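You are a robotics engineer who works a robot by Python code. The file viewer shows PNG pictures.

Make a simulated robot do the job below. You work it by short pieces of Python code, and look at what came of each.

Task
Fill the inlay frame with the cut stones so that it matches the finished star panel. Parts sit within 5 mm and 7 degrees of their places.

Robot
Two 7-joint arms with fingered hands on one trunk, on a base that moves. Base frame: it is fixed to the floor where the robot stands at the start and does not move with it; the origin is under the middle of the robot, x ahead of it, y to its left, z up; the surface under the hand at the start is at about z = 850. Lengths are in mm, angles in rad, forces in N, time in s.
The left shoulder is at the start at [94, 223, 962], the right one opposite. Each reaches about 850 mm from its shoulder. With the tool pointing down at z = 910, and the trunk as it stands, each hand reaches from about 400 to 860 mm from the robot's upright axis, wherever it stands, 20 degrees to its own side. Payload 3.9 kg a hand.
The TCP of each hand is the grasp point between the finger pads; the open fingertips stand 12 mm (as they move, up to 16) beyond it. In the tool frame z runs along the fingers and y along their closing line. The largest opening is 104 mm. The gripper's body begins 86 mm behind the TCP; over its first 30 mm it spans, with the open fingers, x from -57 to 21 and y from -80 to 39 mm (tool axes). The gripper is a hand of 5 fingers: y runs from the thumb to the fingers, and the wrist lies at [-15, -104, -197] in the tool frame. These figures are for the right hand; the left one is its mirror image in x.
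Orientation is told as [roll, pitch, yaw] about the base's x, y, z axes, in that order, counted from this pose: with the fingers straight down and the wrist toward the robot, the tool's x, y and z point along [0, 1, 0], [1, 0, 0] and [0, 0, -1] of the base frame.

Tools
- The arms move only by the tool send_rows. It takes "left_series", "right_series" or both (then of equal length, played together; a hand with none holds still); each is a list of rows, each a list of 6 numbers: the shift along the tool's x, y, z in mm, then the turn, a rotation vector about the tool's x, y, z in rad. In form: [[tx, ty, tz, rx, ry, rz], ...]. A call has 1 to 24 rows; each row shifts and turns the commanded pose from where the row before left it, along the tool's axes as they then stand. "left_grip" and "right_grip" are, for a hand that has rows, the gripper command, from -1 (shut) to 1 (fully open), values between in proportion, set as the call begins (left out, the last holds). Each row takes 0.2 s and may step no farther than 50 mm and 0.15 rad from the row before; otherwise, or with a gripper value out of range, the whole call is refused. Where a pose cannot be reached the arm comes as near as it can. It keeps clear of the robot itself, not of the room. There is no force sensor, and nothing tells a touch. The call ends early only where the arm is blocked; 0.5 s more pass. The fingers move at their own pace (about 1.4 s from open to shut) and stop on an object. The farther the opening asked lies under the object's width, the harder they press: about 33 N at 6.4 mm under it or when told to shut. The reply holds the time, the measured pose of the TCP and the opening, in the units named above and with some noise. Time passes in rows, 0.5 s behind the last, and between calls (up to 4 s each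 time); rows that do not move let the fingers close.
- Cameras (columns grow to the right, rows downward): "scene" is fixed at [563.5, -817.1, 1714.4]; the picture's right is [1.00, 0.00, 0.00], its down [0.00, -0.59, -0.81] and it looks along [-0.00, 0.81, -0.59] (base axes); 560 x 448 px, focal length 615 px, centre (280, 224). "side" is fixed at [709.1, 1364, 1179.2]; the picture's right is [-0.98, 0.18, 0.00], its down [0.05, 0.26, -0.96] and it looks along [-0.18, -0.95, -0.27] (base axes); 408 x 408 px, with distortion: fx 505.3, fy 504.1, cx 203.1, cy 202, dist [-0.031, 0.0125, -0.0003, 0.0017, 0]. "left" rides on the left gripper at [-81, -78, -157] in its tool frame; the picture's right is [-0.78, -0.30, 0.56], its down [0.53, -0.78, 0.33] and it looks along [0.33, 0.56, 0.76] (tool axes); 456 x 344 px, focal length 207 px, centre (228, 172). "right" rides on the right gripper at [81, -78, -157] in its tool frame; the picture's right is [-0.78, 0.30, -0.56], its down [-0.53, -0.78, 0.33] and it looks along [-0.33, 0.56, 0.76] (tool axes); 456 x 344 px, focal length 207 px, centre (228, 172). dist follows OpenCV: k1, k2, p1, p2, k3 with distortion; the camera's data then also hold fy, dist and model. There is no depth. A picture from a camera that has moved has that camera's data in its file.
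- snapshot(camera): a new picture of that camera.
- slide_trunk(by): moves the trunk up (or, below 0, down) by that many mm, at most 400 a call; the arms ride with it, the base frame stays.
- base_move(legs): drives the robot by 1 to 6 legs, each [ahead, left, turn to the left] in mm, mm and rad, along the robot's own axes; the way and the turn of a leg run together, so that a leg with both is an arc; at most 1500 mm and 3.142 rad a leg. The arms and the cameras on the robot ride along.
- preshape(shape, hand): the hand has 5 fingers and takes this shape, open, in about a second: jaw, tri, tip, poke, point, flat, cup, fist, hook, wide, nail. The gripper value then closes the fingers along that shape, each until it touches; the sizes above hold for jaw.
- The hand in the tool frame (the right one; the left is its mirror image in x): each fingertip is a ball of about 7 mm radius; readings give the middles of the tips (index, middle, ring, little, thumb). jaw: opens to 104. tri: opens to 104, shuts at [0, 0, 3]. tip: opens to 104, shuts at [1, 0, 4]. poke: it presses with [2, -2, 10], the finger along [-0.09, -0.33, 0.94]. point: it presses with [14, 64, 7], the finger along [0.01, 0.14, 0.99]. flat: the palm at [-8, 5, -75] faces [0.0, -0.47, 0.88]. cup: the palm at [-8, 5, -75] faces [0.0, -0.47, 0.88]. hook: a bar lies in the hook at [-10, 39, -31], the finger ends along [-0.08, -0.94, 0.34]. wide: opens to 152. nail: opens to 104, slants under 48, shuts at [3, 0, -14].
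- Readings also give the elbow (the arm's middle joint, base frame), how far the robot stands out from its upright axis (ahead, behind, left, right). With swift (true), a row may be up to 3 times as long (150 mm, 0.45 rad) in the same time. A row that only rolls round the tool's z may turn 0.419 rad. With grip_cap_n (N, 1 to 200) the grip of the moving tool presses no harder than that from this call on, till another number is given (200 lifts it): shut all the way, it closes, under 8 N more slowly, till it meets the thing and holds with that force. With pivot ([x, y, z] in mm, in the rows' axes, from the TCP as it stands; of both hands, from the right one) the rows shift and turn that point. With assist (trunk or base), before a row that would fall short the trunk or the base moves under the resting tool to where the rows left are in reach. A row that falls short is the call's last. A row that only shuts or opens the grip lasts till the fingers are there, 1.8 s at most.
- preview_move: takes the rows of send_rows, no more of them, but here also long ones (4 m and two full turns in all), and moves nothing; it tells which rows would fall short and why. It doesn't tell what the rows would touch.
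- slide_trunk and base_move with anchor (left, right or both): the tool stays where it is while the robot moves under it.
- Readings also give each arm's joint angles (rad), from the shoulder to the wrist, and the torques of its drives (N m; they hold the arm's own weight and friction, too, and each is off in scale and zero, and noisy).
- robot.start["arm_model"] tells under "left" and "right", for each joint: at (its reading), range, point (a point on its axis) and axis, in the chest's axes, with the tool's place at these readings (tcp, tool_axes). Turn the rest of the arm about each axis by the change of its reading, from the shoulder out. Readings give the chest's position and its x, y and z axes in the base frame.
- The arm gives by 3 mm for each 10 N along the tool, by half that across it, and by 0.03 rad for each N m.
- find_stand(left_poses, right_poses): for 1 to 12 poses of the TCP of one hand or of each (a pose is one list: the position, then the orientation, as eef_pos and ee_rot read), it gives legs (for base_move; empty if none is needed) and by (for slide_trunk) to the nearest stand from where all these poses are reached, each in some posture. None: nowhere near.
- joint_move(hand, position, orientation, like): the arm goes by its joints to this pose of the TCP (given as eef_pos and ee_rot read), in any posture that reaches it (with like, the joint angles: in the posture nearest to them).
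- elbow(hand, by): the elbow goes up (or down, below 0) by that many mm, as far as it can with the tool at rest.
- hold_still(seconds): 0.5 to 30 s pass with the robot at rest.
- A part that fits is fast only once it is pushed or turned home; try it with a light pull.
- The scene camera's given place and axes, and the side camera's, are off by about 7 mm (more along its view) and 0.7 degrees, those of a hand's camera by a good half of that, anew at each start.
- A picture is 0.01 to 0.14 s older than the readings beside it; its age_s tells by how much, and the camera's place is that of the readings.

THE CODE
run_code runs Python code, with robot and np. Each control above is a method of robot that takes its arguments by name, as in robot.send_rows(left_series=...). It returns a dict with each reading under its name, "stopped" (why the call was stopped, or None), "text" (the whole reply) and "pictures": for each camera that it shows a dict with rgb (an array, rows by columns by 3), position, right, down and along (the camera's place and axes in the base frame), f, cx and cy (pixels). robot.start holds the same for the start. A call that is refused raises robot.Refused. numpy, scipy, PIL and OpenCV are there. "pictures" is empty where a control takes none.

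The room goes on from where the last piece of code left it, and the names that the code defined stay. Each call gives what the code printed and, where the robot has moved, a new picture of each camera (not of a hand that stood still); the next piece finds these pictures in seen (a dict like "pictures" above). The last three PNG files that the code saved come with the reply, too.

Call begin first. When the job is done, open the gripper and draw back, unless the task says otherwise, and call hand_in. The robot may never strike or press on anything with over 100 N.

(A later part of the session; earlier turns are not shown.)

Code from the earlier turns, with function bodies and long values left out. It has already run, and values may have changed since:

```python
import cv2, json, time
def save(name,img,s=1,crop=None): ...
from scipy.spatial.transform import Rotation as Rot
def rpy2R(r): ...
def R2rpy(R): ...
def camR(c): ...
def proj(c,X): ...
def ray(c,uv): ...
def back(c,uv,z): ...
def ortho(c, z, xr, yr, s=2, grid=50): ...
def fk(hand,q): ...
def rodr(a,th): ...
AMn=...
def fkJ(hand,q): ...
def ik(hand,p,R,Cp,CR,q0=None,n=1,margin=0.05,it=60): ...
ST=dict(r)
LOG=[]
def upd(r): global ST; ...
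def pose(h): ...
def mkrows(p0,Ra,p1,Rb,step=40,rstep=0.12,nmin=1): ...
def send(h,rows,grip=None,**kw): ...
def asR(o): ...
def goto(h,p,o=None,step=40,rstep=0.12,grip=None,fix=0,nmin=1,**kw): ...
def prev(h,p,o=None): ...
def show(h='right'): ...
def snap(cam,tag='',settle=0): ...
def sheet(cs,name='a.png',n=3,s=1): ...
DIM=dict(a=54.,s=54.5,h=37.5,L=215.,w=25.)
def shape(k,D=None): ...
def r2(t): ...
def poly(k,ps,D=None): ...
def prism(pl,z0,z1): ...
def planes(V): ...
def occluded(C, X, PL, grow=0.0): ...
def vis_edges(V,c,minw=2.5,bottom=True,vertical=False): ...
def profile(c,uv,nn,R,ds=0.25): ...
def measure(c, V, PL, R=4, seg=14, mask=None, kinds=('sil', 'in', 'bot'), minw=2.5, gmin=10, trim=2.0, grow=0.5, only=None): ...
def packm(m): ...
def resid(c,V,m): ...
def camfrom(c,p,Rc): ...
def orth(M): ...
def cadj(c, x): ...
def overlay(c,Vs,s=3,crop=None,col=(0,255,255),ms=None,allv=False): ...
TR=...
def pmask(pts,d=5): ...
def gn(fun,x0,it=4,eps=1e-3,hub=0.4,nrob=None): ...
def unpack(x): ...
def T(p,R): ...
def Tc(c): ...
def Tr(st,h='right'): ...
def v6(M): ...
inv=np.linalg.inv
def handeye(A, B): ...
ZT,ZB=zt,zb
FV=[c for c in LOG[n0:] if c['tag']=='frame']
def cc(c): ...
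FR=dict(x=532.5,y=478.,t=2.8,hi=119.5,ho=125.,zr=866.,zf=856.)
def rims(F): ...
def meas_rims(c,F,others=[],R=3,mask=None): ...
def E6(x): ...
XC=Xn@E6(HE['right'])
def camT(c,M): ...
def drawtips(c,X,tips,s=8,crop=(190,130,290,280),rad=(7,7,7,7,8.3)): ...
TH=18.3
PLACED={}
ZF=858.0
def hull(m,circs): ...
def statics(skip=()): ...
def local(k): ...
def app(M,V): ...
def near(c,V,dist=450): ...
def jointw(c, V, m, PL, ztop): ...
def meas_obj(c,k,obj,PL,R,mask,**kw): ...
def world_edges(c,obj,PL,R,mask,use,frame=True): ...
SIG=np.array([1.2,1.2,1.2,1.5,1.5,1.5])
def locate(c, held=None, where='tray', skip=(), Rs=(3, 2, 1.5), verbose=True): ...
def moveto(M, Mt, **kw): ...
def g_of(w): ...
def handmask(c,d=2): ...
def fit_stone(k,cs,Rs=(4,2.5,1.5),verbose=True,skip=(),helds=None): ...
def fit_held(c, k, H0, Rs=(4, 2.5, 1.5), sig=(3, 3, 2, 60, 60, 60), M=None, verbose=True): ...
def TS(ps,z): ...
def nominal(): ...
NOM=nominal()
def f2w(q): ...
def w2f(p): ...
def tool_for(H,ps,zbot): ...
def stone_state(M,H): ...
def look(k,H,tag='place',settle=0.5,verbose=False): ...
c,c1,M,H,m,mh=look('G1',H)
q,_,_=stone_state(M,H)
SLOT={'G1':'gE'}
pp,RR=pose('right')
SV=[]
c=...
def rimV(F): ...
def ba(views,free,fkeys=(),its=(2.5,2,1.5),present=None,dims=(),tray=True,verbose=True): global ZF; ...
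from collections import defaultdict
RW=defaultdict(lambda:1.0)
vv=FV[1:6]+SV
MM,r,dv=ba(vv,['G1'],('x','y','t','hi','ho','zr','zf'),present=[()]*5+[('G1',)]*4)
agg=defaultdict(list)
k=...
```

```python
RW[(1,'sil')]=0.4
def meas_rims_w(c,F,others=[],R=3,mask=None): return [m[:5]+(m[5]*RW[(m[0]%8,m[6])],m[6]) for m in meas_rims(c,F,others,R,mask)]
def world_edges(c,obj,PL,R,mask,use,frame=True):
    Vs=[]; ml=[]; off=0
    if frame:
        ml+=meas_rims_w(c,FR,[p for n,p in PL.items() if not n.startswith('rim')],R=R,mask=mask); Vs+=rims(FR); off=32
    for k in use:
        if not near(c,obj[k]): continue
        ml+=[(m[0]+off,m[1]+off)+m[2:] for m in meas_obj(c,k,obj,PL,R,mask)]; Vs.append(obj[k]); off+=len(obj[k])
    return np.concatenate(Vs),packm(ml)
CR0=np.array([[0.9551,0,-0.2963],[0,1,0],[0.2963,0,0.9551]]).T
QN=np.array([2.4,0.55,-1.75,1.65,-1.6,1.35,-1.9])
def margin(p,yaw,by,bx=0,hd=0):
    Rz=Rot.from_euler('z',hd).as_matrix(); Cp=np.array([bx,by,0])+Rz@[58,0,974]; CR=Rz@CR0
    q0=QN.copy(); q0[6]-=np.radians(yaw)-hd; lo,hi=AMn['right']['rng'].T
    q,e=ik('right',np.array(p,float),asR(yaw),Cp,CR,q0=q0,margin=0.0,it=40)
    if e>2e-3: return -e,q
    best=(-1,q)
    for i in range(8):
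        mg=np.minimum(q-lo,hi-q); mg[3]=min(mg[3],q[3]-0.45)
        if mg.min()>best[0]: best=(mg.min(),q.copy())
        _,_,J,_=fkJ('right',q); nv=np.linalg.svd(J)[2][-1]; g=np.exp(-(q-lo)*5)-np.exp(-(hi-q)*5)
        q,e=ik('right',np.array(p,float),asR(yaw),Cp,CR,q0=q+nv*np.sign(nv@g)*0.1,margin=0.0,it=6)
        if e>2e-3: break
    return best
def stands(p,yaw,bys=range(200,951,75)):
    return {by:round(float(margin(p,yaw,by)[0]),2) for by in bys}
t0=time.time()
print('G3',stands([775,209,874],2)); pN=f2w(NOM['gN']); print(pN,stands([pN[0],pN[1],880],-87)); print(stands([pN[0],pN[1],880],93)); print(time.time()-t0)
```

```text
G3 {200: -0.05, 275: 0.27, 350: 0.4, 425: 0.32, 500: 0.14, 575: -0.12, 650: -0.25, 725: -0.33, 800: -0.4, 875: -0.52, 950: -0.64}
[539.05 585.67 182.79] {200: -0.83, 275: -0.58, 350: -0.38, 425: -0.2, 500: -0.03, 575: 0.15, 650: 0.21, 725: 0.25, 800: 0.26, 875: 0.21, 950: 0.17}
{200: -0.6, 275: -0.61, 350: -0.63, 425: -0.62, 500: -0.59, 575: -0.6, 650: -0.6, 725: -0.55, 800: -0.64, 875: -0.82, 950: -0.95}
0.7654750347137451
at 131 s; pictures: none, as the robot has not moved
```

```python
def base_to(y,x=0.):
    bx,by,hd=ST['robot x, y, heading']; d=r2(-np.degrees(hd))@[x-bx,y-by]
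    if abs(y-by)<25: return
    upd(robot.base_move(legs=[[float(d[0]),float(d[1]),float(-hd)]])); print(' base',ST['robot x, y, heading'])
def sgoto(p,o=None,**kw):
    t=prev('right',p,o)
    if not t.startswith('every row'): raise RuntimeError('not reachable: '+t[:600])
    return goto('right',p,o,**kw)
def approach(k,sh,yaw,width,off=(0,0),dz=0.5,extra=12,hover=45):
    # off: grasp point from the stone's centre, in the stone's axes
    if ST['right_shape']!=sh: upd(robot.preshape(shape=sh,hand='right'))
    tgt=lambda:T(np.r_[TR[k][:2]+r2(TR[k][2])@np.array(off,float),ZT+dz],asR(yaw+TR[k][2]-t0))
    t0=TR[k][2]; Mt=tgt(); pp,RR=pose('right')
    sgoto(Mt[:3,3]+[0,0,max(hover,min(pp[2]-ZT,80))],Mt[:3,:3],grip=g_of(width+extra)); sgoto(Mt[:3,3]+[0,0,hover],Mt[:3,:3],step=15)
    c0=snap('right','hover',0.5); c1,M,m=locate(c0,skip=())
    Mh=Mt.copy(); Mh[2,3]+=16; moveto(M,Mh); ca=snap('right','pre',0.5); c1,M,m=locate(ca)
    fit_stone(k,[c0,ca],Rs=(2.5,1.5)); Mt=tgt()
    for i in range(3):
        moveto(M,Mt,step=5); c=snap('right','pre',0.5); c1,M,m=locate(c,verbose=False); e=v6(inv(Mt)@M); print('  error in tool axes',e)
        if np.abs(e[:3]).max()<0.6 and np.abs(e[3:]).max()<12: break
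    save('a.png',overlay(c1,statics().values(),4,crop=(60,60,330,300)))
    return M
def grasp(k,M,cap=15):
    H=inv(M)@TS(TR[k],ZT)
    send('right',[[0]*6],grip=-1,grip_cap_n=cap); upd(robot.hold_still(seconds=0.5))
    c=snap('right','closed'); H,m=fit_held(c,k,H)
    send('right',[[0,0,-4,0,0,0]]*6); c=snap('right','lift',0.5); print(ST['right_opening'],ST['right_fingertips'])
    H,m=fit_held(c,k,H); c['H']=H
    save('a.png',overlay(camT(c,XC),[app(H,local(k[0]))],4,crop=(60,60,330,300),ms=[m],allv=True))
    GONE[k]=TR.pop(k); return H
GONE={}
sgoto([600,380,980],0); base_to(380)
M=approach('G3','tri',TR['G3'][2]-90,23.5,extra=10)
```

```text
base [1.6, 382.9, 0.003]
 located n=119 res=0.20 dev [-0.1  -1.03  0.62  0.38 -1.98 -0.45] tool [777.32 210.71 918.24] [0.3 0.1 2.6]
 located n=123 res=0.24 dev [-0.91 -1.81  1.56 -1.14 -1.05 -0.91] tool [776.19 209.22 890.93] [-0.26 -0.34  2.05]
 fit G3 [775.15 209.23  92.26] moved [ 0.1   0.13 -0.04] n 57 res 0.16 sd [0.07 0.11 0.07]
  error in tool axes [-0.56  0.09 -0.62  4.95  4.02  4.24]
  error in tool axes [ 0.24 -0.48 -0.49 -2.91  2.38 -4.37]
at 141 s; pictures: scene, right, left, side, a.png
```

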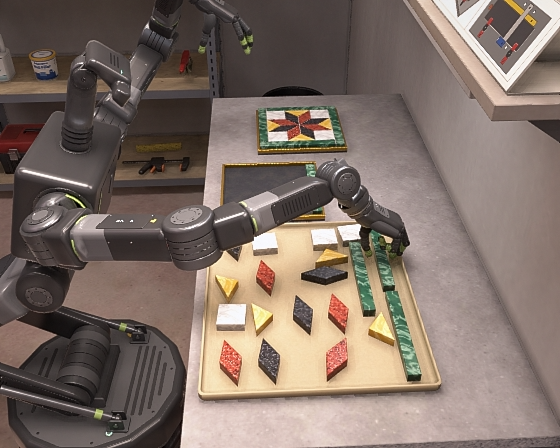

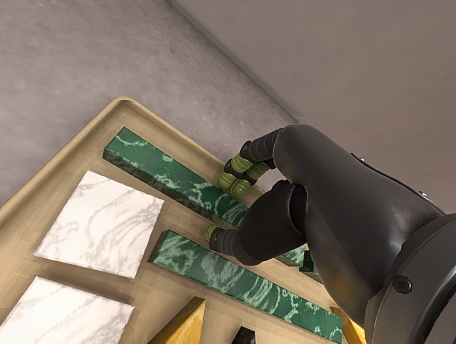

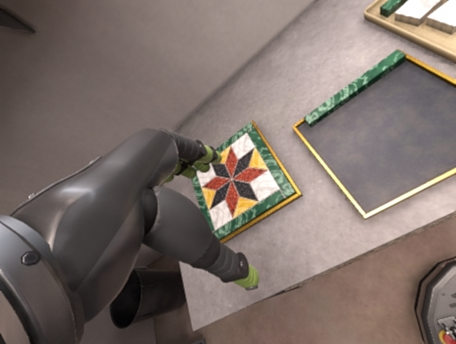

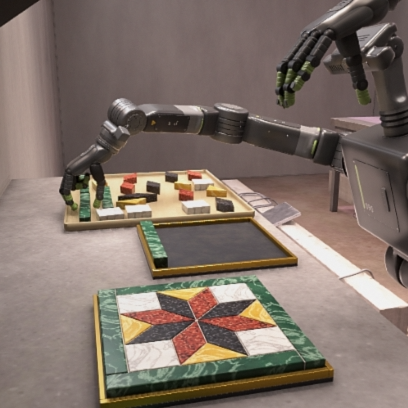

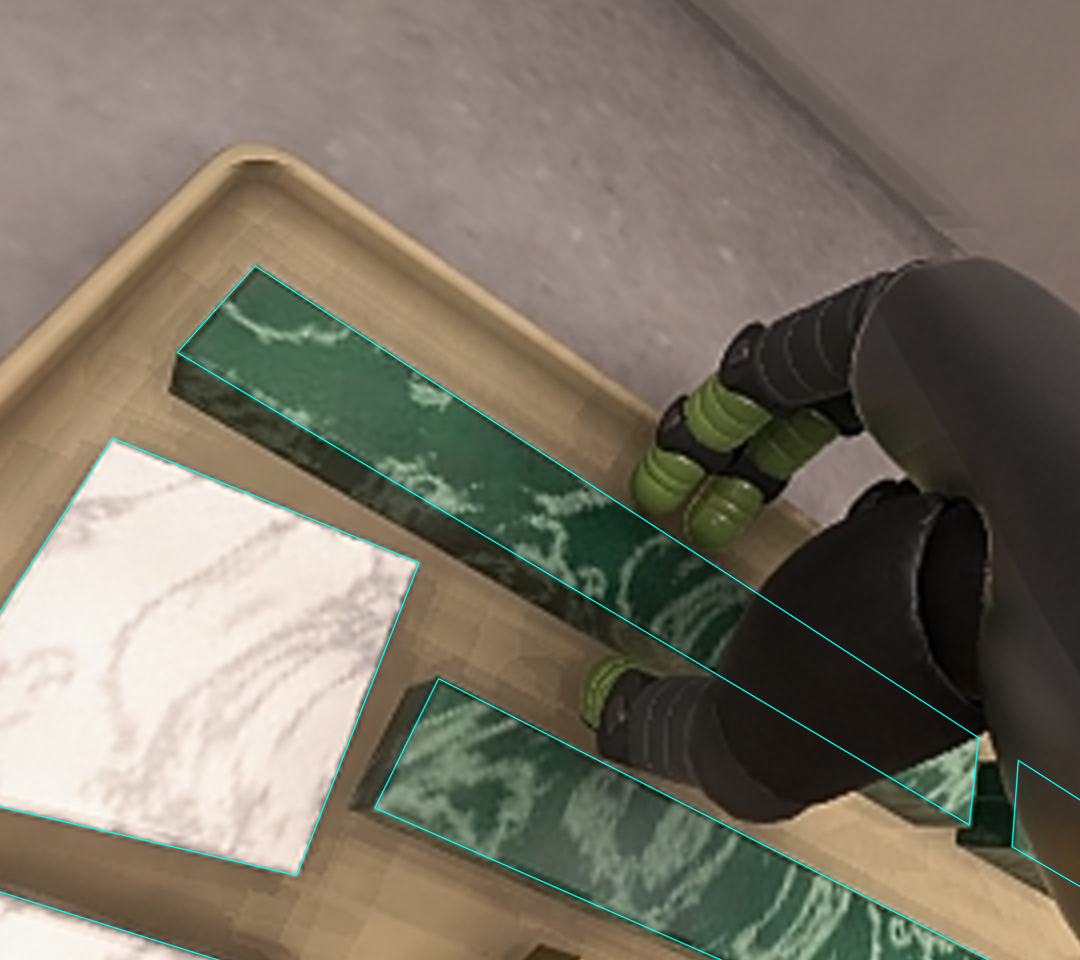

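```python
H=grasp('G3',M,cap=20)
if ST['right_opening']>15:
    pp,RR=pose('right'); goto('right',pp+[0,0,50],step=12); sgoto([580,200,960],step=25)
    base_to(760); c=snap('right','carry',0.5); H,m=fit_held(c,'G3',H); show()
    Mt=tool_for(H,f2w(NOM['gN']+[-3,-3,-90]),ZF+60)
    Mt=tool_for(H,f2w(NOM['gN']+[-3,-3,-180]),ZF+60); print(Mt[:3,3],np.degrees(R2rpy(Mt[:3,:3]))); print(prev('right',Mt[:3,3],Mt[:3,:3]))
```

```text
held n=34 res=0.06 change [-0.56  1.33  1.09 12.59 -4.29 -2.59] sd [0.19 0.18 0.36 6.02 4.6  2.26] 
   top centre in tool [-0.8  -0.86 -0.1 ] tilt(deg) about tool x,y [0.89 0.11]
17.1 [[7.9, 15.9, 4.1], [-8.5, 15.8, 3.8], [-25.1, -5.1, -65.5], [-37.2, -6.5, -71.7], [0.4, -16.2, 3.4]]
 held n=35 res=0.14 change [  0.4   -0.41  -0.69  16.56  16.62 -13.87] sd [0.25 0.24 0.46 8.48 6.07 3.24] 
   top centre in tool [-0.4  -0.45  0.59] tilt(deg) about tool x,y [ 1.85 -0.83]
 base [4.2, 757.1, -0.008]
 held n=34 res=0.07 change [ -1.31  -0.75  -0.27  51.91 -44.47   9.39] sd [0.19 0.21 0.38 7.26 4.71 2.57] 
   top centre in tool [-1.72  0.26  0.87] tilt(deg) about tool x,y [4.77 1.77]
right [580.1, 571.0, 960.1] [-0.46 -0.06  1.89] open 17.2 q [2.449, 0.784, -1.719, 1.785, -1.649, 1.374, -2.168] t 152.2
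[537.92 582.96 936.02] [ -1.78  -4.78 -86.42]
every row is in reach
right fingertips at the last pose, as now bent (base frame): [[547.0, 569.0, 933.0], [529.0, 568.0, 932.0], [514.0, 592.0, 1001.0], [502.0, 594.0, 1007.0], [536.0, 601.0, 931.0]]
at 152 s; pictures: scene, right, left, side, a.png
```

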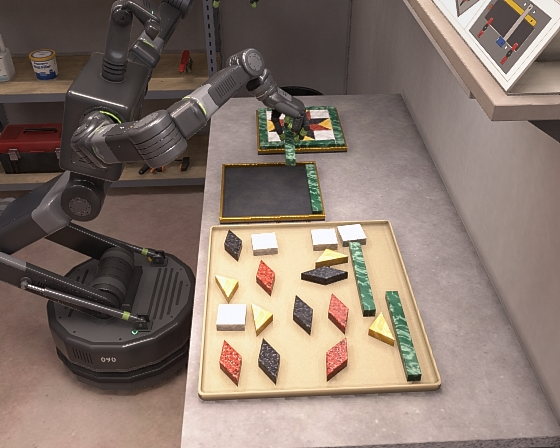

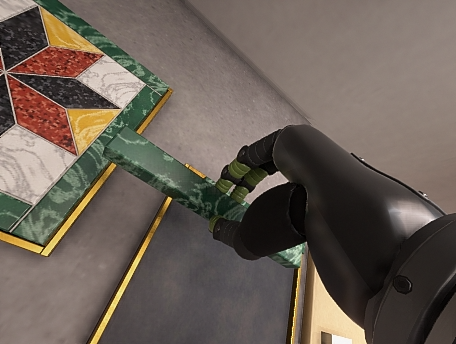

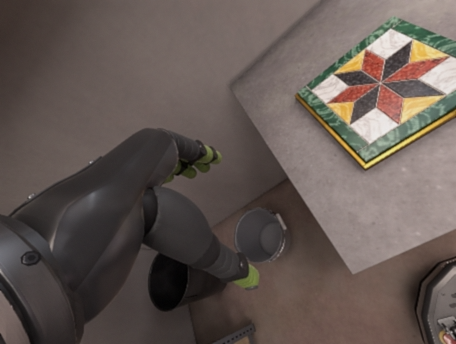

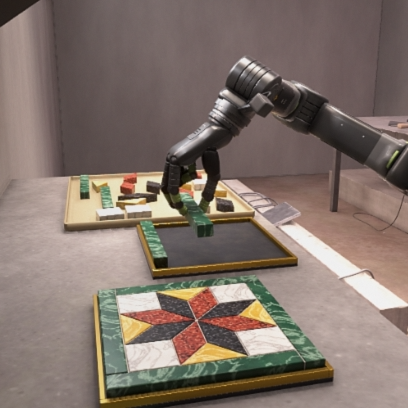

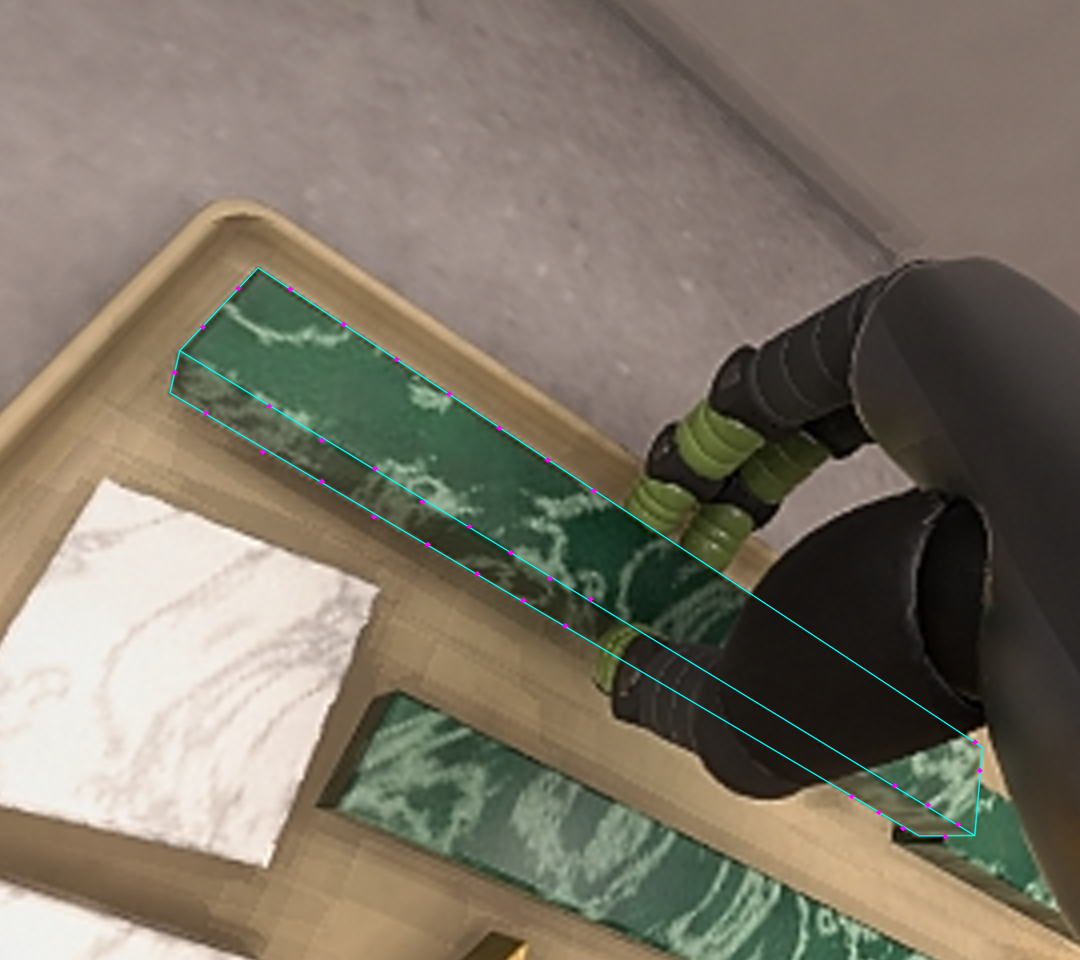

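```python
send('right',[[0]*6],grip=-1,grip_cap_n=15)
Mt=tool_for(H,f2w(NOM['gN']+[-4,-5,-180]),ZF+45)
goto('right',Mt[:3,3],Mt[:3,:3],rstep=0.08)
c,c1,M,H,m,mh=look('G3',H,verbose=True); show()
save('a.png',overlay(c1,[app(M@H,local('G'))]+rims(FR)+[statics()['G1']],3,ms=[m,mh],allv=True))
```

```text
held n=37 res=0.15 change [  2.25  -0.79  -2.94  -6.25  42.58 -14.92] sd [0.25 0.25 0.44 6.74 6.04 3.41] 
   top centre in tool [0.61 0.83 3.8 ] tilt(deg) about tool x,y [ 4.46 -0.68]
 located n=53 res=0.10 dev [-0.78  1.12 -0.1  -0.17 -0.29  0.31] tool [535.71 583.55 921.3 ] [ -2.07  -4.84 -86.16]
  stone in frame [  9.55 103.29  -0.63] bottom 42.3 tilt [2.71 0.55] | in tool [0.61 0.83 3.8 ] [ 4.46 -0.68] open 17.6
right [536.3, 582.4, 921.8] [ -2.06  -4.87 -86.23] open 17.6 q [2.573, 0.269, -2.11, 1.543, -1.285, 1.948, -0.689] t 157.8
at 158 s; pictures: scene, right, side, a.png
```

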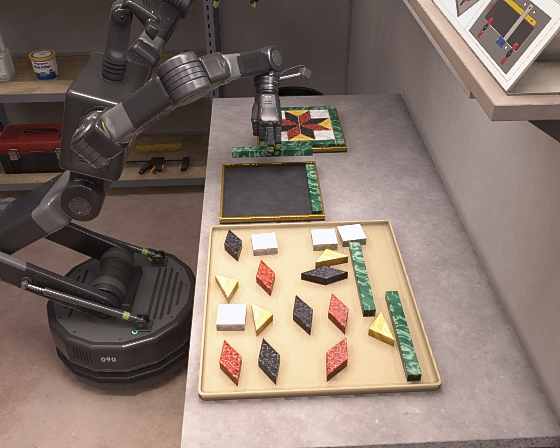

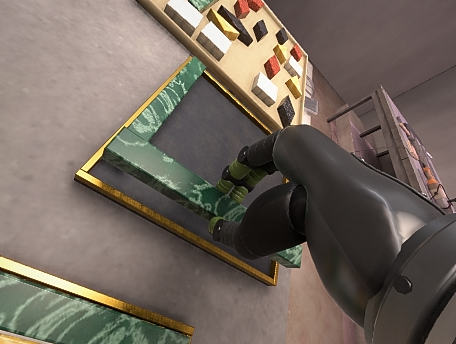

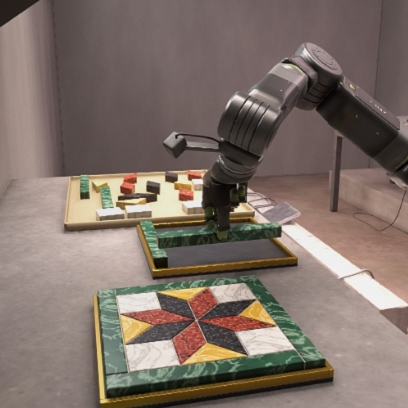

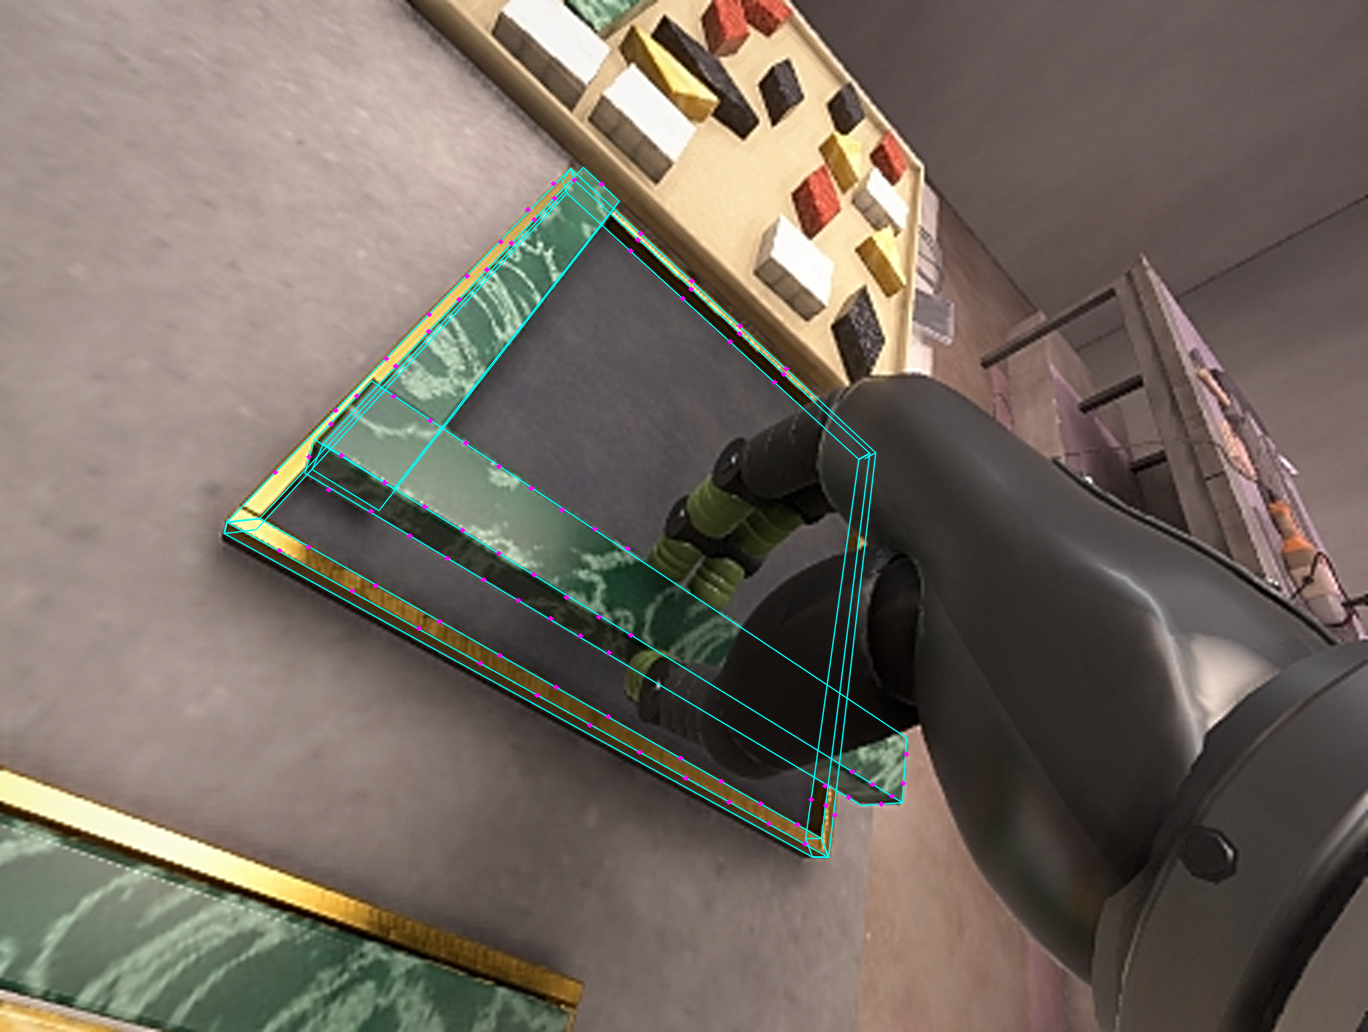

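```python
L3=[x for x in LOG if x['tag'] in('lift','carry','place')][-3:]
sheet([cv2.resize(x['rgb'][110:280,90:320],None,fx=3.5,fy=3.5,interpolation=cv2.INTER_CUBIC) for x in L3]+[overlay(camT(c,XC),[app(H,local('G'))],4,crop=(90,110,320,280),allv=True)],'a.png',2)
```

```text
at 158 s; pictures: a.png
```

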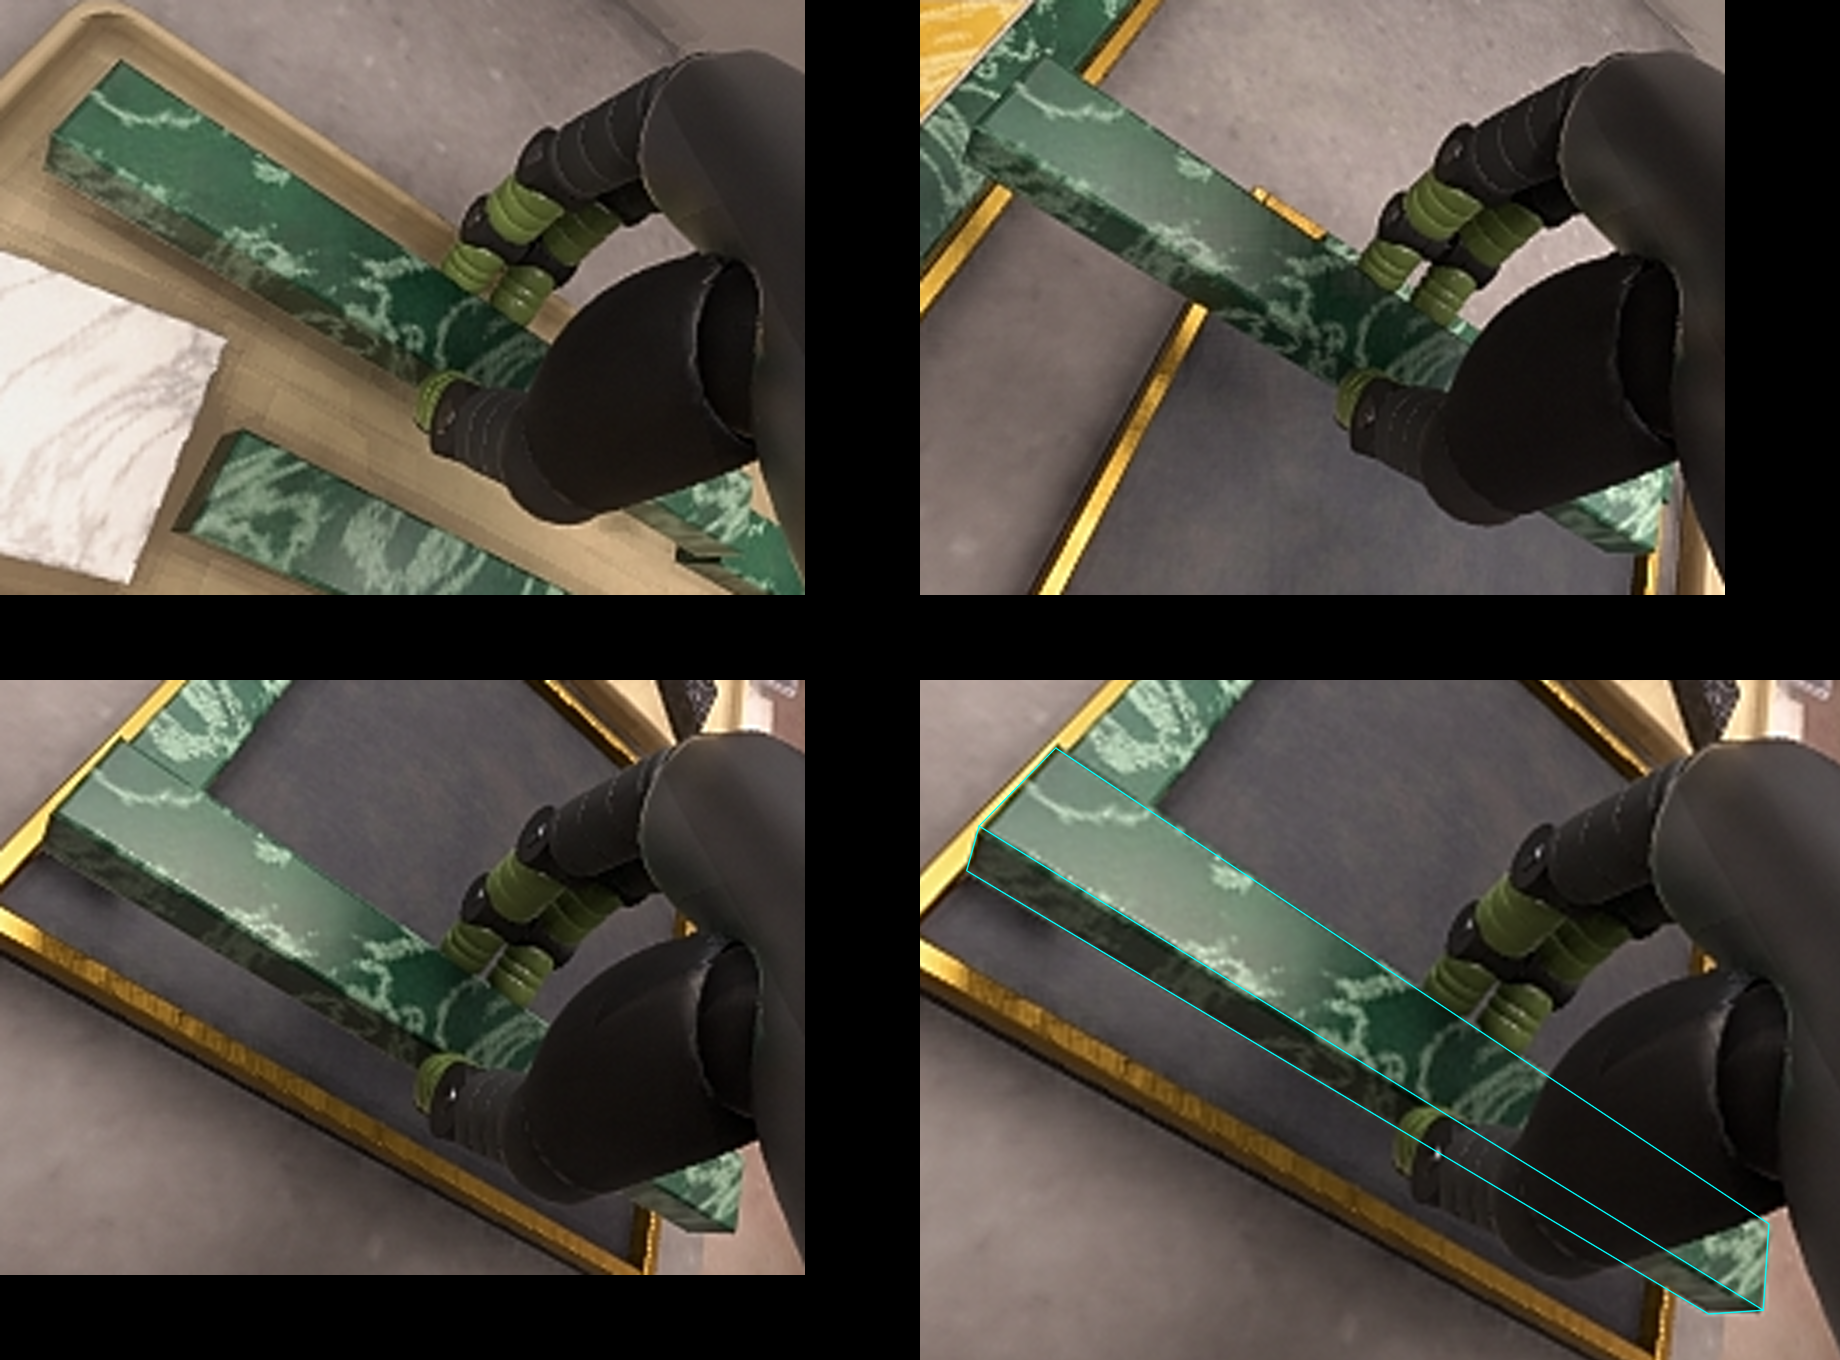

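```python
HREF={}
HSIG=np.array([0.7,0.5,0.5,14,40,20])
def fit_held(c,k,H0,Rs=(3,2,1.5),M=None,verbose=True,sig=None,href=None):
    sig=HSIG if sig is None else np.array(sig); Hr=HREF[k] if href is None else href
    ct=camT(c,XC); mask=handmask(c); Vl=local(k[0]); PL=[]
    if M is not None: PL=[planes(app(inv(M),V)) for V in statics((k,)).values()]
    piv=T([0,0,3.5],np.eye(3)); mk=lambda x:piv@E6(x)@inv(piv)@Hr     # change in tool axes about the pinch
    x=v6(inv(piv)@H0@inv(Hr)@piv)
    for R in Rs:
        m=packm(measure(ct,app(mk(x),Vl),PL,R=R,mask=mask,seg=12,kinds=('sil','in','bot','vert'),trim=1.5)); nr=len(m['t'])
        x,r,C=gn(lambda x:np.r_[resid(ct,app(mk(x),Vl),m),x/sig*0.45],x,it=3,nrob=nr,hub=0.25*R)
    H=mk(x)
    if verbose: print(' held n=%d res=%.2f change since closing'%(nr,np.median(np.abs(r[:nr]))),x,'top centre',H[:3,3],'tilt',np.degrees([H[1,2],-H[0,2]]))
    return H,m
def href_from(c,k):
    c1,M,m=locate(c,skip=(k,),verbose=False); fit_stone(k,[c],Rs=(3,2,1.5)); HREF[k]=inv(M)@TS(TR[k],ZT); print(' at closing: top centre in tool',HREF[k][:3,3]); return HREF[k]
cl=[x for x in LOG if x['tag']=='closed'][-1]
TR['G3']=GONE['G3']; H=href_from(cl,'G3'); del TR['G3']
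for x_ in [cl]+L3: H,mh=fit_held(x_,'G3',H)
c1,M,m=locate(c,('G3',H),'frame'); print(stone_state(M,H),NOM['gN'])
def grasp(k,M,cap=12):
    send('right',[[0]*6],grip=-1,grip_cap_n=cap); upd(robot.hold_still(seconds=0.5))
    c=snap('right','closed'); H=href_from(c,k); fit_held(c,k,H)
    send('right',[[0,0,-4,0,0,0]]*6); c=snap('right','lift',0.5); print(ST['right_opening'],ST['right_fingertips'])
    H,m=fit_held(c,k,H); c['H']=H
    save('a.png',overlay(camT(c,XC),[app(H,local(k[0]))],4,crop=(60,60,330,300),ms=[m],allv=True))
    GONE[k]=TR.pop(k); return H
save('a.png',overlay(camT(c,XC),[app(H,local('G'))],5,crop=(90,110,320,280),allv=True,ms=[mh]))
```

```text
fit G3 [774.54 209.14  91.98] moved [-0.61 -0.09 -0.28] n 29 res 0.18 sd [0.08 0.14 0.07]
 at closing: top centre in tool [-0.48 -0.28  1.21]
 held n=35 res=0.13 change since closing [ 0.04 -0.17 -0.37  8.62 -5.21  2.2 ] top centre [-0.42 -0.42  0.84] tilt [ 0.8 -0.5]
 held n=33 res=0.09 change since closing [  0.16  -0.1   -0.12   6.46 -12.85  12.83] top centre [-0.29 -0.37  1.08] tilt [ 0.68 -0.94]
 held n=33 res=0.21 change since closing [-0.88  0.2  -0.18 20.01 23.71  4.72] top centre [-1.41 -0.03  1.03] tilt [1.45 1.16]
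 held n=35 res=0.28 change since closing [ 0.01 -0.11  0.09 24.53 20.18  2.19] top centre [-0.51 -0.33  1.31] tilt [1.71 0.95]
 located n=53 res=0.11 dev [-0.77  1.12 -0.1  -0.19 -0.29  0.3 ] tool [535.71 583.55 921.3 ] [ -2.07  -4.84 -86.16]
(array([  8.5 , 104.65,   0.3 ]), np.float64(44.764397597006564), array([0.91, 3.19])) [ 12.5  106.39 180.  ]
at 158 s; pictures: a.png
```

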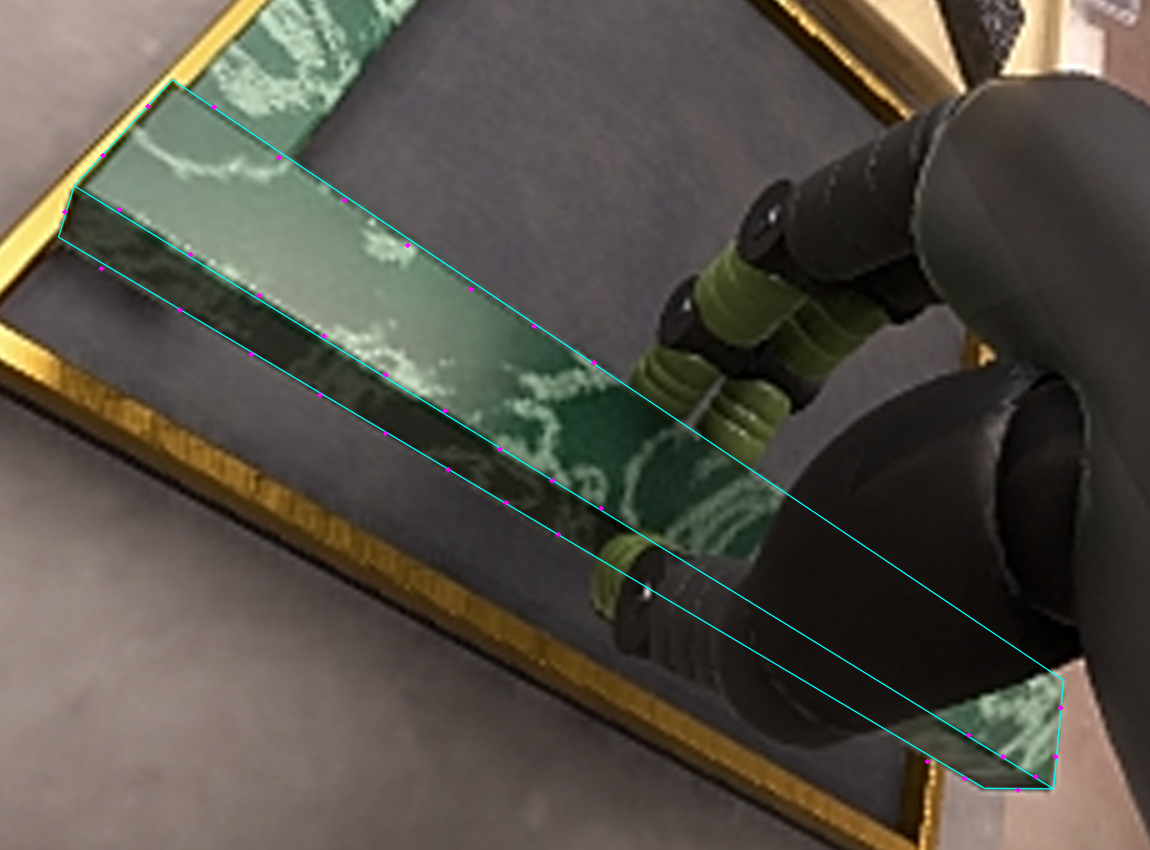

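```python
def look(k,H,tag='place',settle=0.5,verbose=False):
    c=snap('right',tag,settle); H,mh=fit_held(c,k,H,verbose=verbose,M=None); c1,M,m=locate(c,(k,H),'frame',verbose=verbose)
    q,zb_,tl=stone_state(M,H); print('  stone in frame',q,'bottom %.1f'%zb_,'tilt',tl,'| in tool',H[:3,3],np.degrees([H[1,2],-H[0,2]]),'open',ST['right_opening'])
    c['H']=H; return c,c1,M,H,m,mh
def step_to(k,q,zb,**kw):
    global c,c1,M,H,m,mh
    moveto(M,tool_for(H,f2w(np.array(q,float)),ZF+zb),**kw); c,c1,M,H,m,mh=look(k,H)
def pic(k,s=5,crop=(40,90,320,310),name='a.png'):
    save(name,overlay(c1,[app(M@H,local(k[0]))]+rims(FR)+[V for n,V in statics().items() if n in PLACED],s,crop=crop))
step_to('G3',[10,107.3,0],22); step_to('G3',[10,107.3,0],21.5)
pic('G3')
```

```text
stone in frame [ 10.56 106.95   0.04] bottom 22.4 tilt [-0.34 -0.31] | in tool [-0.55 -0.44  1.28] [1.69 1.03] open 17.6
  stone in frame [ 10.95 103.18   0.63] bottom 19.2 tilt [-0.37  0.12] | in tool [-0.61 -0.25  1.29] [1.82 1.13] open 17.6
at 160 s; pictures: scene, right, side, a.png
```

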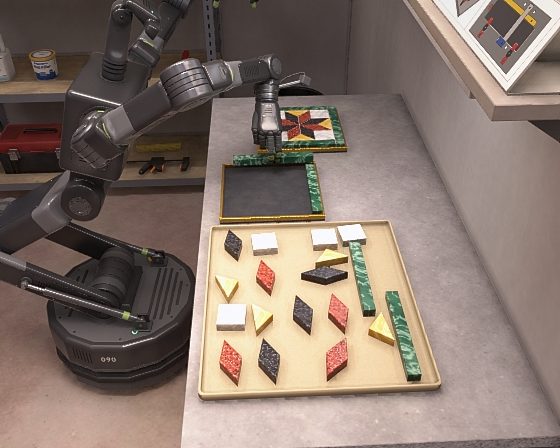

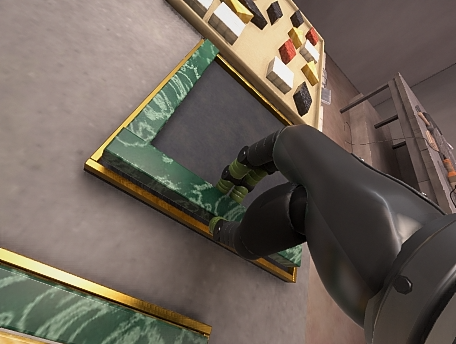

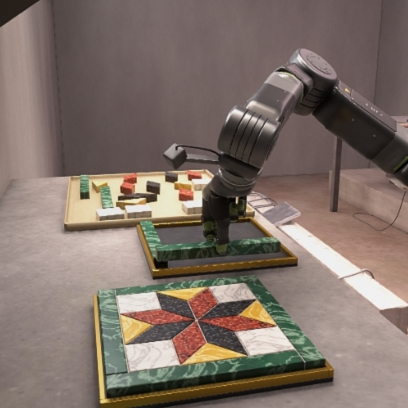

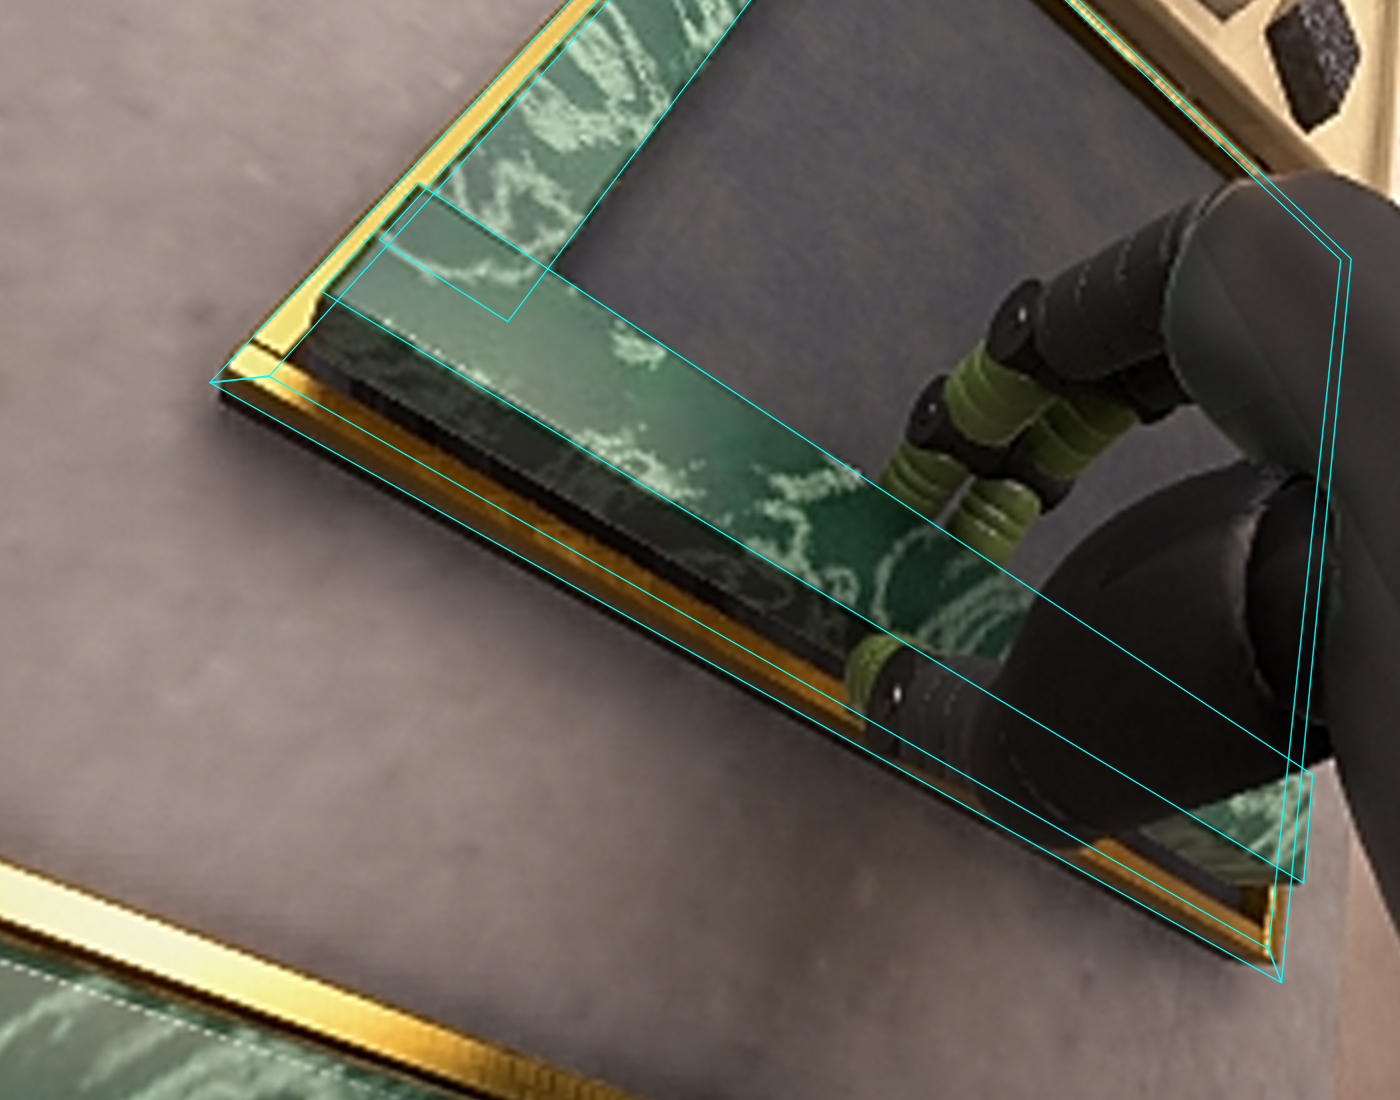

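```python
FR.update(dict(z0=850.5,rx=612.,ry=802.5,rt=2.8,hb=124.9,hs=118.3))
def sq(h,x,y,t): return np.array([[h,-h],[h,h],[-h,h],[-h,-h]])@r2(t).T+[x,y]
def marks(F):
    G=dict(F); G.update(x=F['rx'],y=F['ry'],t=F['rt'])
    return rims(F)+[prism(sq(F['hb'],F['x'],F['y'],F['t']),F['z0'],F['zr'])]+rims(G)+[prism(sq(F['hb'],G['x'],G['y'],G['t']),F['z0'],F['zr']),prism(sq(F['hs'],G['x'],G['y'],G['t']),F['zf'],F['zf']+TH)]
ONLY=[(1,3,7)]*4+[(4,5,6,7)]+[(1,)]*4+[(4,5,6,7),(0,1,2,3)]
def meas_marks(c,F,others=[],R=3,mask=None):
    Vl=marks(F); ml=[]
    for n,V in enumerate(Vl):
        oth=others if n<5 else (others+[planes(Vl[10])] if n<10 else others)
        for m in measure(c,V,oth,R=R,mask=mask,only=ONLY[n],seg=20,trim=4):
            if np.linalg.norm(V[m[0]]+m[2]*(V[m[1]]-V[m[0]])-c['position'])>480: continue
            w=RW[(m[0],m[6])] if n in(0,1,2,3,5,6,7,8) else 0.6
            ml.append((m[0]+8*n,m[1]+8*n)+m[2:5]+(m[5]*w,m[6]))
    return ml
NM=88
def world_edges(c,obj,PL,R,mask,use,frame=True):
    Vs=[]; ml=[]; off=0
    if frame:
        ml+=meas_marks(c,FR,[p for n,p in PL.items() if not n.startswith('rim') and n not in TR],R=R,mask=mask); Vs+=marks(FR); off=NM
    for k in use:
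        if not near(c,obj[k]): continue
        ml+=[(m[0]+off,m[1]+off)+m[2:] for m in meas_obj(c,k,obj,PL,R,mask)]; Vs.append(obj[k]); off+=len(obj[k])
    return np.concatenate(Vs),packm(ml)
def locate(c,held=None,where='tray',skip=(),Rs=(2.5,1.5),verbose=True,multi=True):
    c0=cc(c); mask=handmask(c); Rc=orth(camR(c0))
    obj=statics(skip); use=[k for k in obj if (k in TR)==(where=='tray')]
    if where!='tray': obj={k:obj[k] for k in use}
    PL={k:planes(V) for k,V in obj.items()}; PL.update({'rim%d'%i:planes(V) for i,V in enumerate(rims(FR))})
    starts=[[0,0,0]]+([[1.7,0,0],[-1.7,0,0],[0,1.7,0],[0,-1.7,0]] if multi and where!='tray' else []); best=None
    for s0 in starts:
        x=np.r_[Rc@np.array(s0,float),0,0,0]
        for R in ((3,2,1.5) if where=='tray' else Rs+(1.5,)):
            c1=cadj(c0,x)
            if held: PL['held']=planes(app(Tc(c1)@inv(XC)@held[1],local(held[0][0])))
            V,m=world_edges(c1,obj,PL,R,mask,use,frame=(where!='tray')); nr=len(m['t'])
            x,r,C=gn(lambda x:np.r_[resid(cadj(c0,x),V,m),x/SIG*0.35],x,it=2,nrob=nr,hub=0.2*R)
        sc=(m['w']*np.exp(-0.5*(r[:nr]/m['w']/0.4)**2)).sum()-0.3*((x/SIG)**2).sum()
        if best is None or sc>best[0]: best=(sc,x,r,m,nr)
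    sc,x,r,m,nr=best
    c1=cadj(c0,x); c['loc']=Tc(c1); M=c['loc']@inv(XC)
    if verbose or np.abs(x[:3]).max()>3: print(' located n=%d res=%.2f dev'%(nr,np.median(np.abs(r[:nr]))),x,'tool',M[:3,3],np.degrees(R2rpy(M[:3,:3])))
    return c1,M,m
def ba(views,free,fkeys=(),its=(2,1.5),present=None,dims=(),verbose=True):
    global ZF
    nv=len(views); nf=len(fkeys); nd=len(dims)
    x=np.r_[[FR[k] for k in fkeys],[DIM[k] for k in dims],np.concatenate([PLACED[k] for k in free]) if free else [],np.concatenate([v6(inv(Tc(cc(c)))@c['loc']) if 'loc' in c else np.zeros(6) for c in views])]; x0=x.copy(); ng=len(x)-6*nv
    def un(x):
        F=dict(FR); F.update(zip(fkeys,x[:nf])); D=dict(DIM); D.update(zip(dims,x[nf:nf+nd])); Pp=dict(PLACED); Pp.update({k:x[nf+nd+3*i:nf+nd+3*i+3] for i,k in enumerate(free)})
        obj={k:prism(poly(k[0],v,D),F['zf'],F['zf']+TH) for k,v in Pp.items()}
        return F,D,Pp,obj,x[ng:].reshape(nv,6)
    masks=[handmask(c) for c in views]; c0=[cc(c) for c in views]
    for R in its:
        F,D,Pp,obj,dv=un(x); MM=[]; off=dict(zip(obj,NM+np.cumsum([0]+[len(V) for V in obj.values()])))
        for v,c in enumerate(views):
            c1=cadj(c0[v],dv[v]); have=[k for k in obj if present is None or k in present[v]]
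            PL={k:planes(obj[k]) for k in have}
            if 'H' in c and 'held' in c: PL['held']=planes(app(Tc(c1)@inv(XC)@c['H'],local(c['held'][0])))
            ml=meas_marks(c1,F,list(PL.values()),R=R,mask=masks[v])
            PL.update({'rim%d'%i:planes(V) for i,V in enumerate(rims(F))})
            for k in have: ml+=[(m[0]+off[k],m[1]+off[k])+m[2:] for m in meas_obj(c1,k,obj,PL,R,masks[v])]
            MM.append(packm(ml))
        nr=sum(len(m['t']) for m in MM)
        def fun(x):
            F,D,Pp,obj,dv=un(x); V=np.concatenate(marks(F)+list(obj.values()))
            return np.concatenate([resid(cadj(c0[v],dv[v]),V,MM[v]) for v in range(nv)]+[(dv/SIG).ravel()*0.3,(x[:ng]-x0[:ng])*0.08])
        x,r,C=gn(fun,x,it=2,nrob=nr,hub=0.2*R)
    F,D,Pp,obj,dv=un(x); sd=np.sqrt(np.diag(C))*0.3
    for v,c in enumerate(views): c['loc']=Tc(cadj(c0[v],dv[v]))
    FR.update({k:float(F[k]) for k in fkeys}); ZF=FR['zf']; DIM.update(D)
    for k in free: PLACED[k]=np.array(Pp[k])
    if verbose:
        print('ba n=%d res=%.2f'%(nr,np.median(np.abs(r[:nr]))),{k:round(FR[k],2) for k in fkeys},{k:round(float(DIM[k]),2) for k in dims},'view dev rms',dv.std(0))
        for i,k in enumerate(free):
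            e=w2f(PLACED[k])-NOM[SLOT[k]]; e[2]=(e[2]+45)%90-45
            print('  ',k,SLOT[k],'off nominal',e,'sd',sd[nf+nd+3*i:nf+nd+3*i+3],'moved',PLACED[k]-x0[nf+nd+3*i:nf+nd+3*i+3])
    return MM,r,dv
pv=[x for x in LOG if x['tag']=='place']
for x_ in pv[:6]: x_['held']='G1'
for x_ in pv[6:]: x_['held']='G3'
print(len(pv))
pv[6]['H']=H
vv=FV[1:9]+SV+[pv[0],pv[6],pv[7]]; pres=[()]*8+[('G1',)]*4+[()]+[('G1',)]*2
t0=time.time()
MM,r,dv=ba(vv,[],('rx','ry','rt','z0','hs'),its=(3,2.5,2),present=pres)
MM,r,dv=ba(vv,['G1'],('rx','ry','rt','z0','hs','hb','hi','ho','zr','zf','t'),its=(2,1.5),present=pres); print(dv,time.time()-t0)
c1,M,m=locate(c,('G3',H),'frame'); print(stone_state(M,H),time.time()-t0)
save('a.png',overlay(c1,[app(M@H,local('G'))]+marks(FR)+[statics()['G1']],4,crop=(0,20,330,344),ms=[m]))
```

```text
8
ba n=1159 res=0.12 {'rx': 611.97, 'ry': 801.64, 'rt': 2.88, 'z0': 849.93, 'hs': 118.37} {} view dev rms [0.55 0.78 1.05 1.42 1.13 1.04]
ba n=1169 res=0.10 {'rx': 611.11, 'ry': 800.13, 'rt': 2.97, 'z0': 852.13, 'hs': 117.82, 'hb': 124.43, 'hi': 119.05, 'ho': 124.44, 'zr': 867.43, 'zf': 858.66, 't': 2.8} {} view dev rms [0.57 0.68 1.18 1.12 0.98 0.95]
   G1 gE off nominal [ 0.8  -0.34 -0.03] sd [0.18 0.2  0.05] moved [-0.36 -0.26 -0.06]
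[[-0.7  -1.53 -0.57  2.31 -0.45  1.56]
 [-1.3  -0.53  0.29 -0.04 -0.37  0.44]
 [-0.46 -0.38 -0.81 -0.13  0.72  0.88]
 [ 0.55 -1.56  0.85  1.57  0.3  -0.63]
 [-0.4  -1.11 -0.18  0.02  0.1   0.7 ]
 [-0.6  -0.46  0.27 -0.22  0.48 -1.07]
 [ 0.61 -0.24  1.42 -0.85  0.06  0.25]
 [ 0.44 -0.01  1.21 -0.17  0.5  -1.1 ]
 [-0.97 -0.69 -0.43  0.85 -0.8   0.58]
 [ 0.35  0.4  -2.42  0.01 -0.03 -1.06]
 [-0.76 -1.44 -0.35  0.89 -0.21 -0.33]
 [-0.5  -1.21 -0.36  0.58 -0.62  1.08]
 [ 0.08 -0.94 -0.1   1.09 -1.43  0.71]
 [-0.77  0.51 -0.34  3.06  2.85  1.89]
 [-0.52 -1.71  3.03 -1.34 -1.34 -0.88]] 9.748231887817383
 located n=64 res=0.11 dev [-0.63  1.2  -0.71 -0.14 -0.28  0.24] tool [537.56 585.86 898.64] [ -0.77  -2.11 -86.58]
(array([ 10.41, 106.85,   0.6 ]), np.float64(20.387459739811334), array([-0.38,  0.27])) 10.445028305053711
at 160 s; pictures: a.png
```

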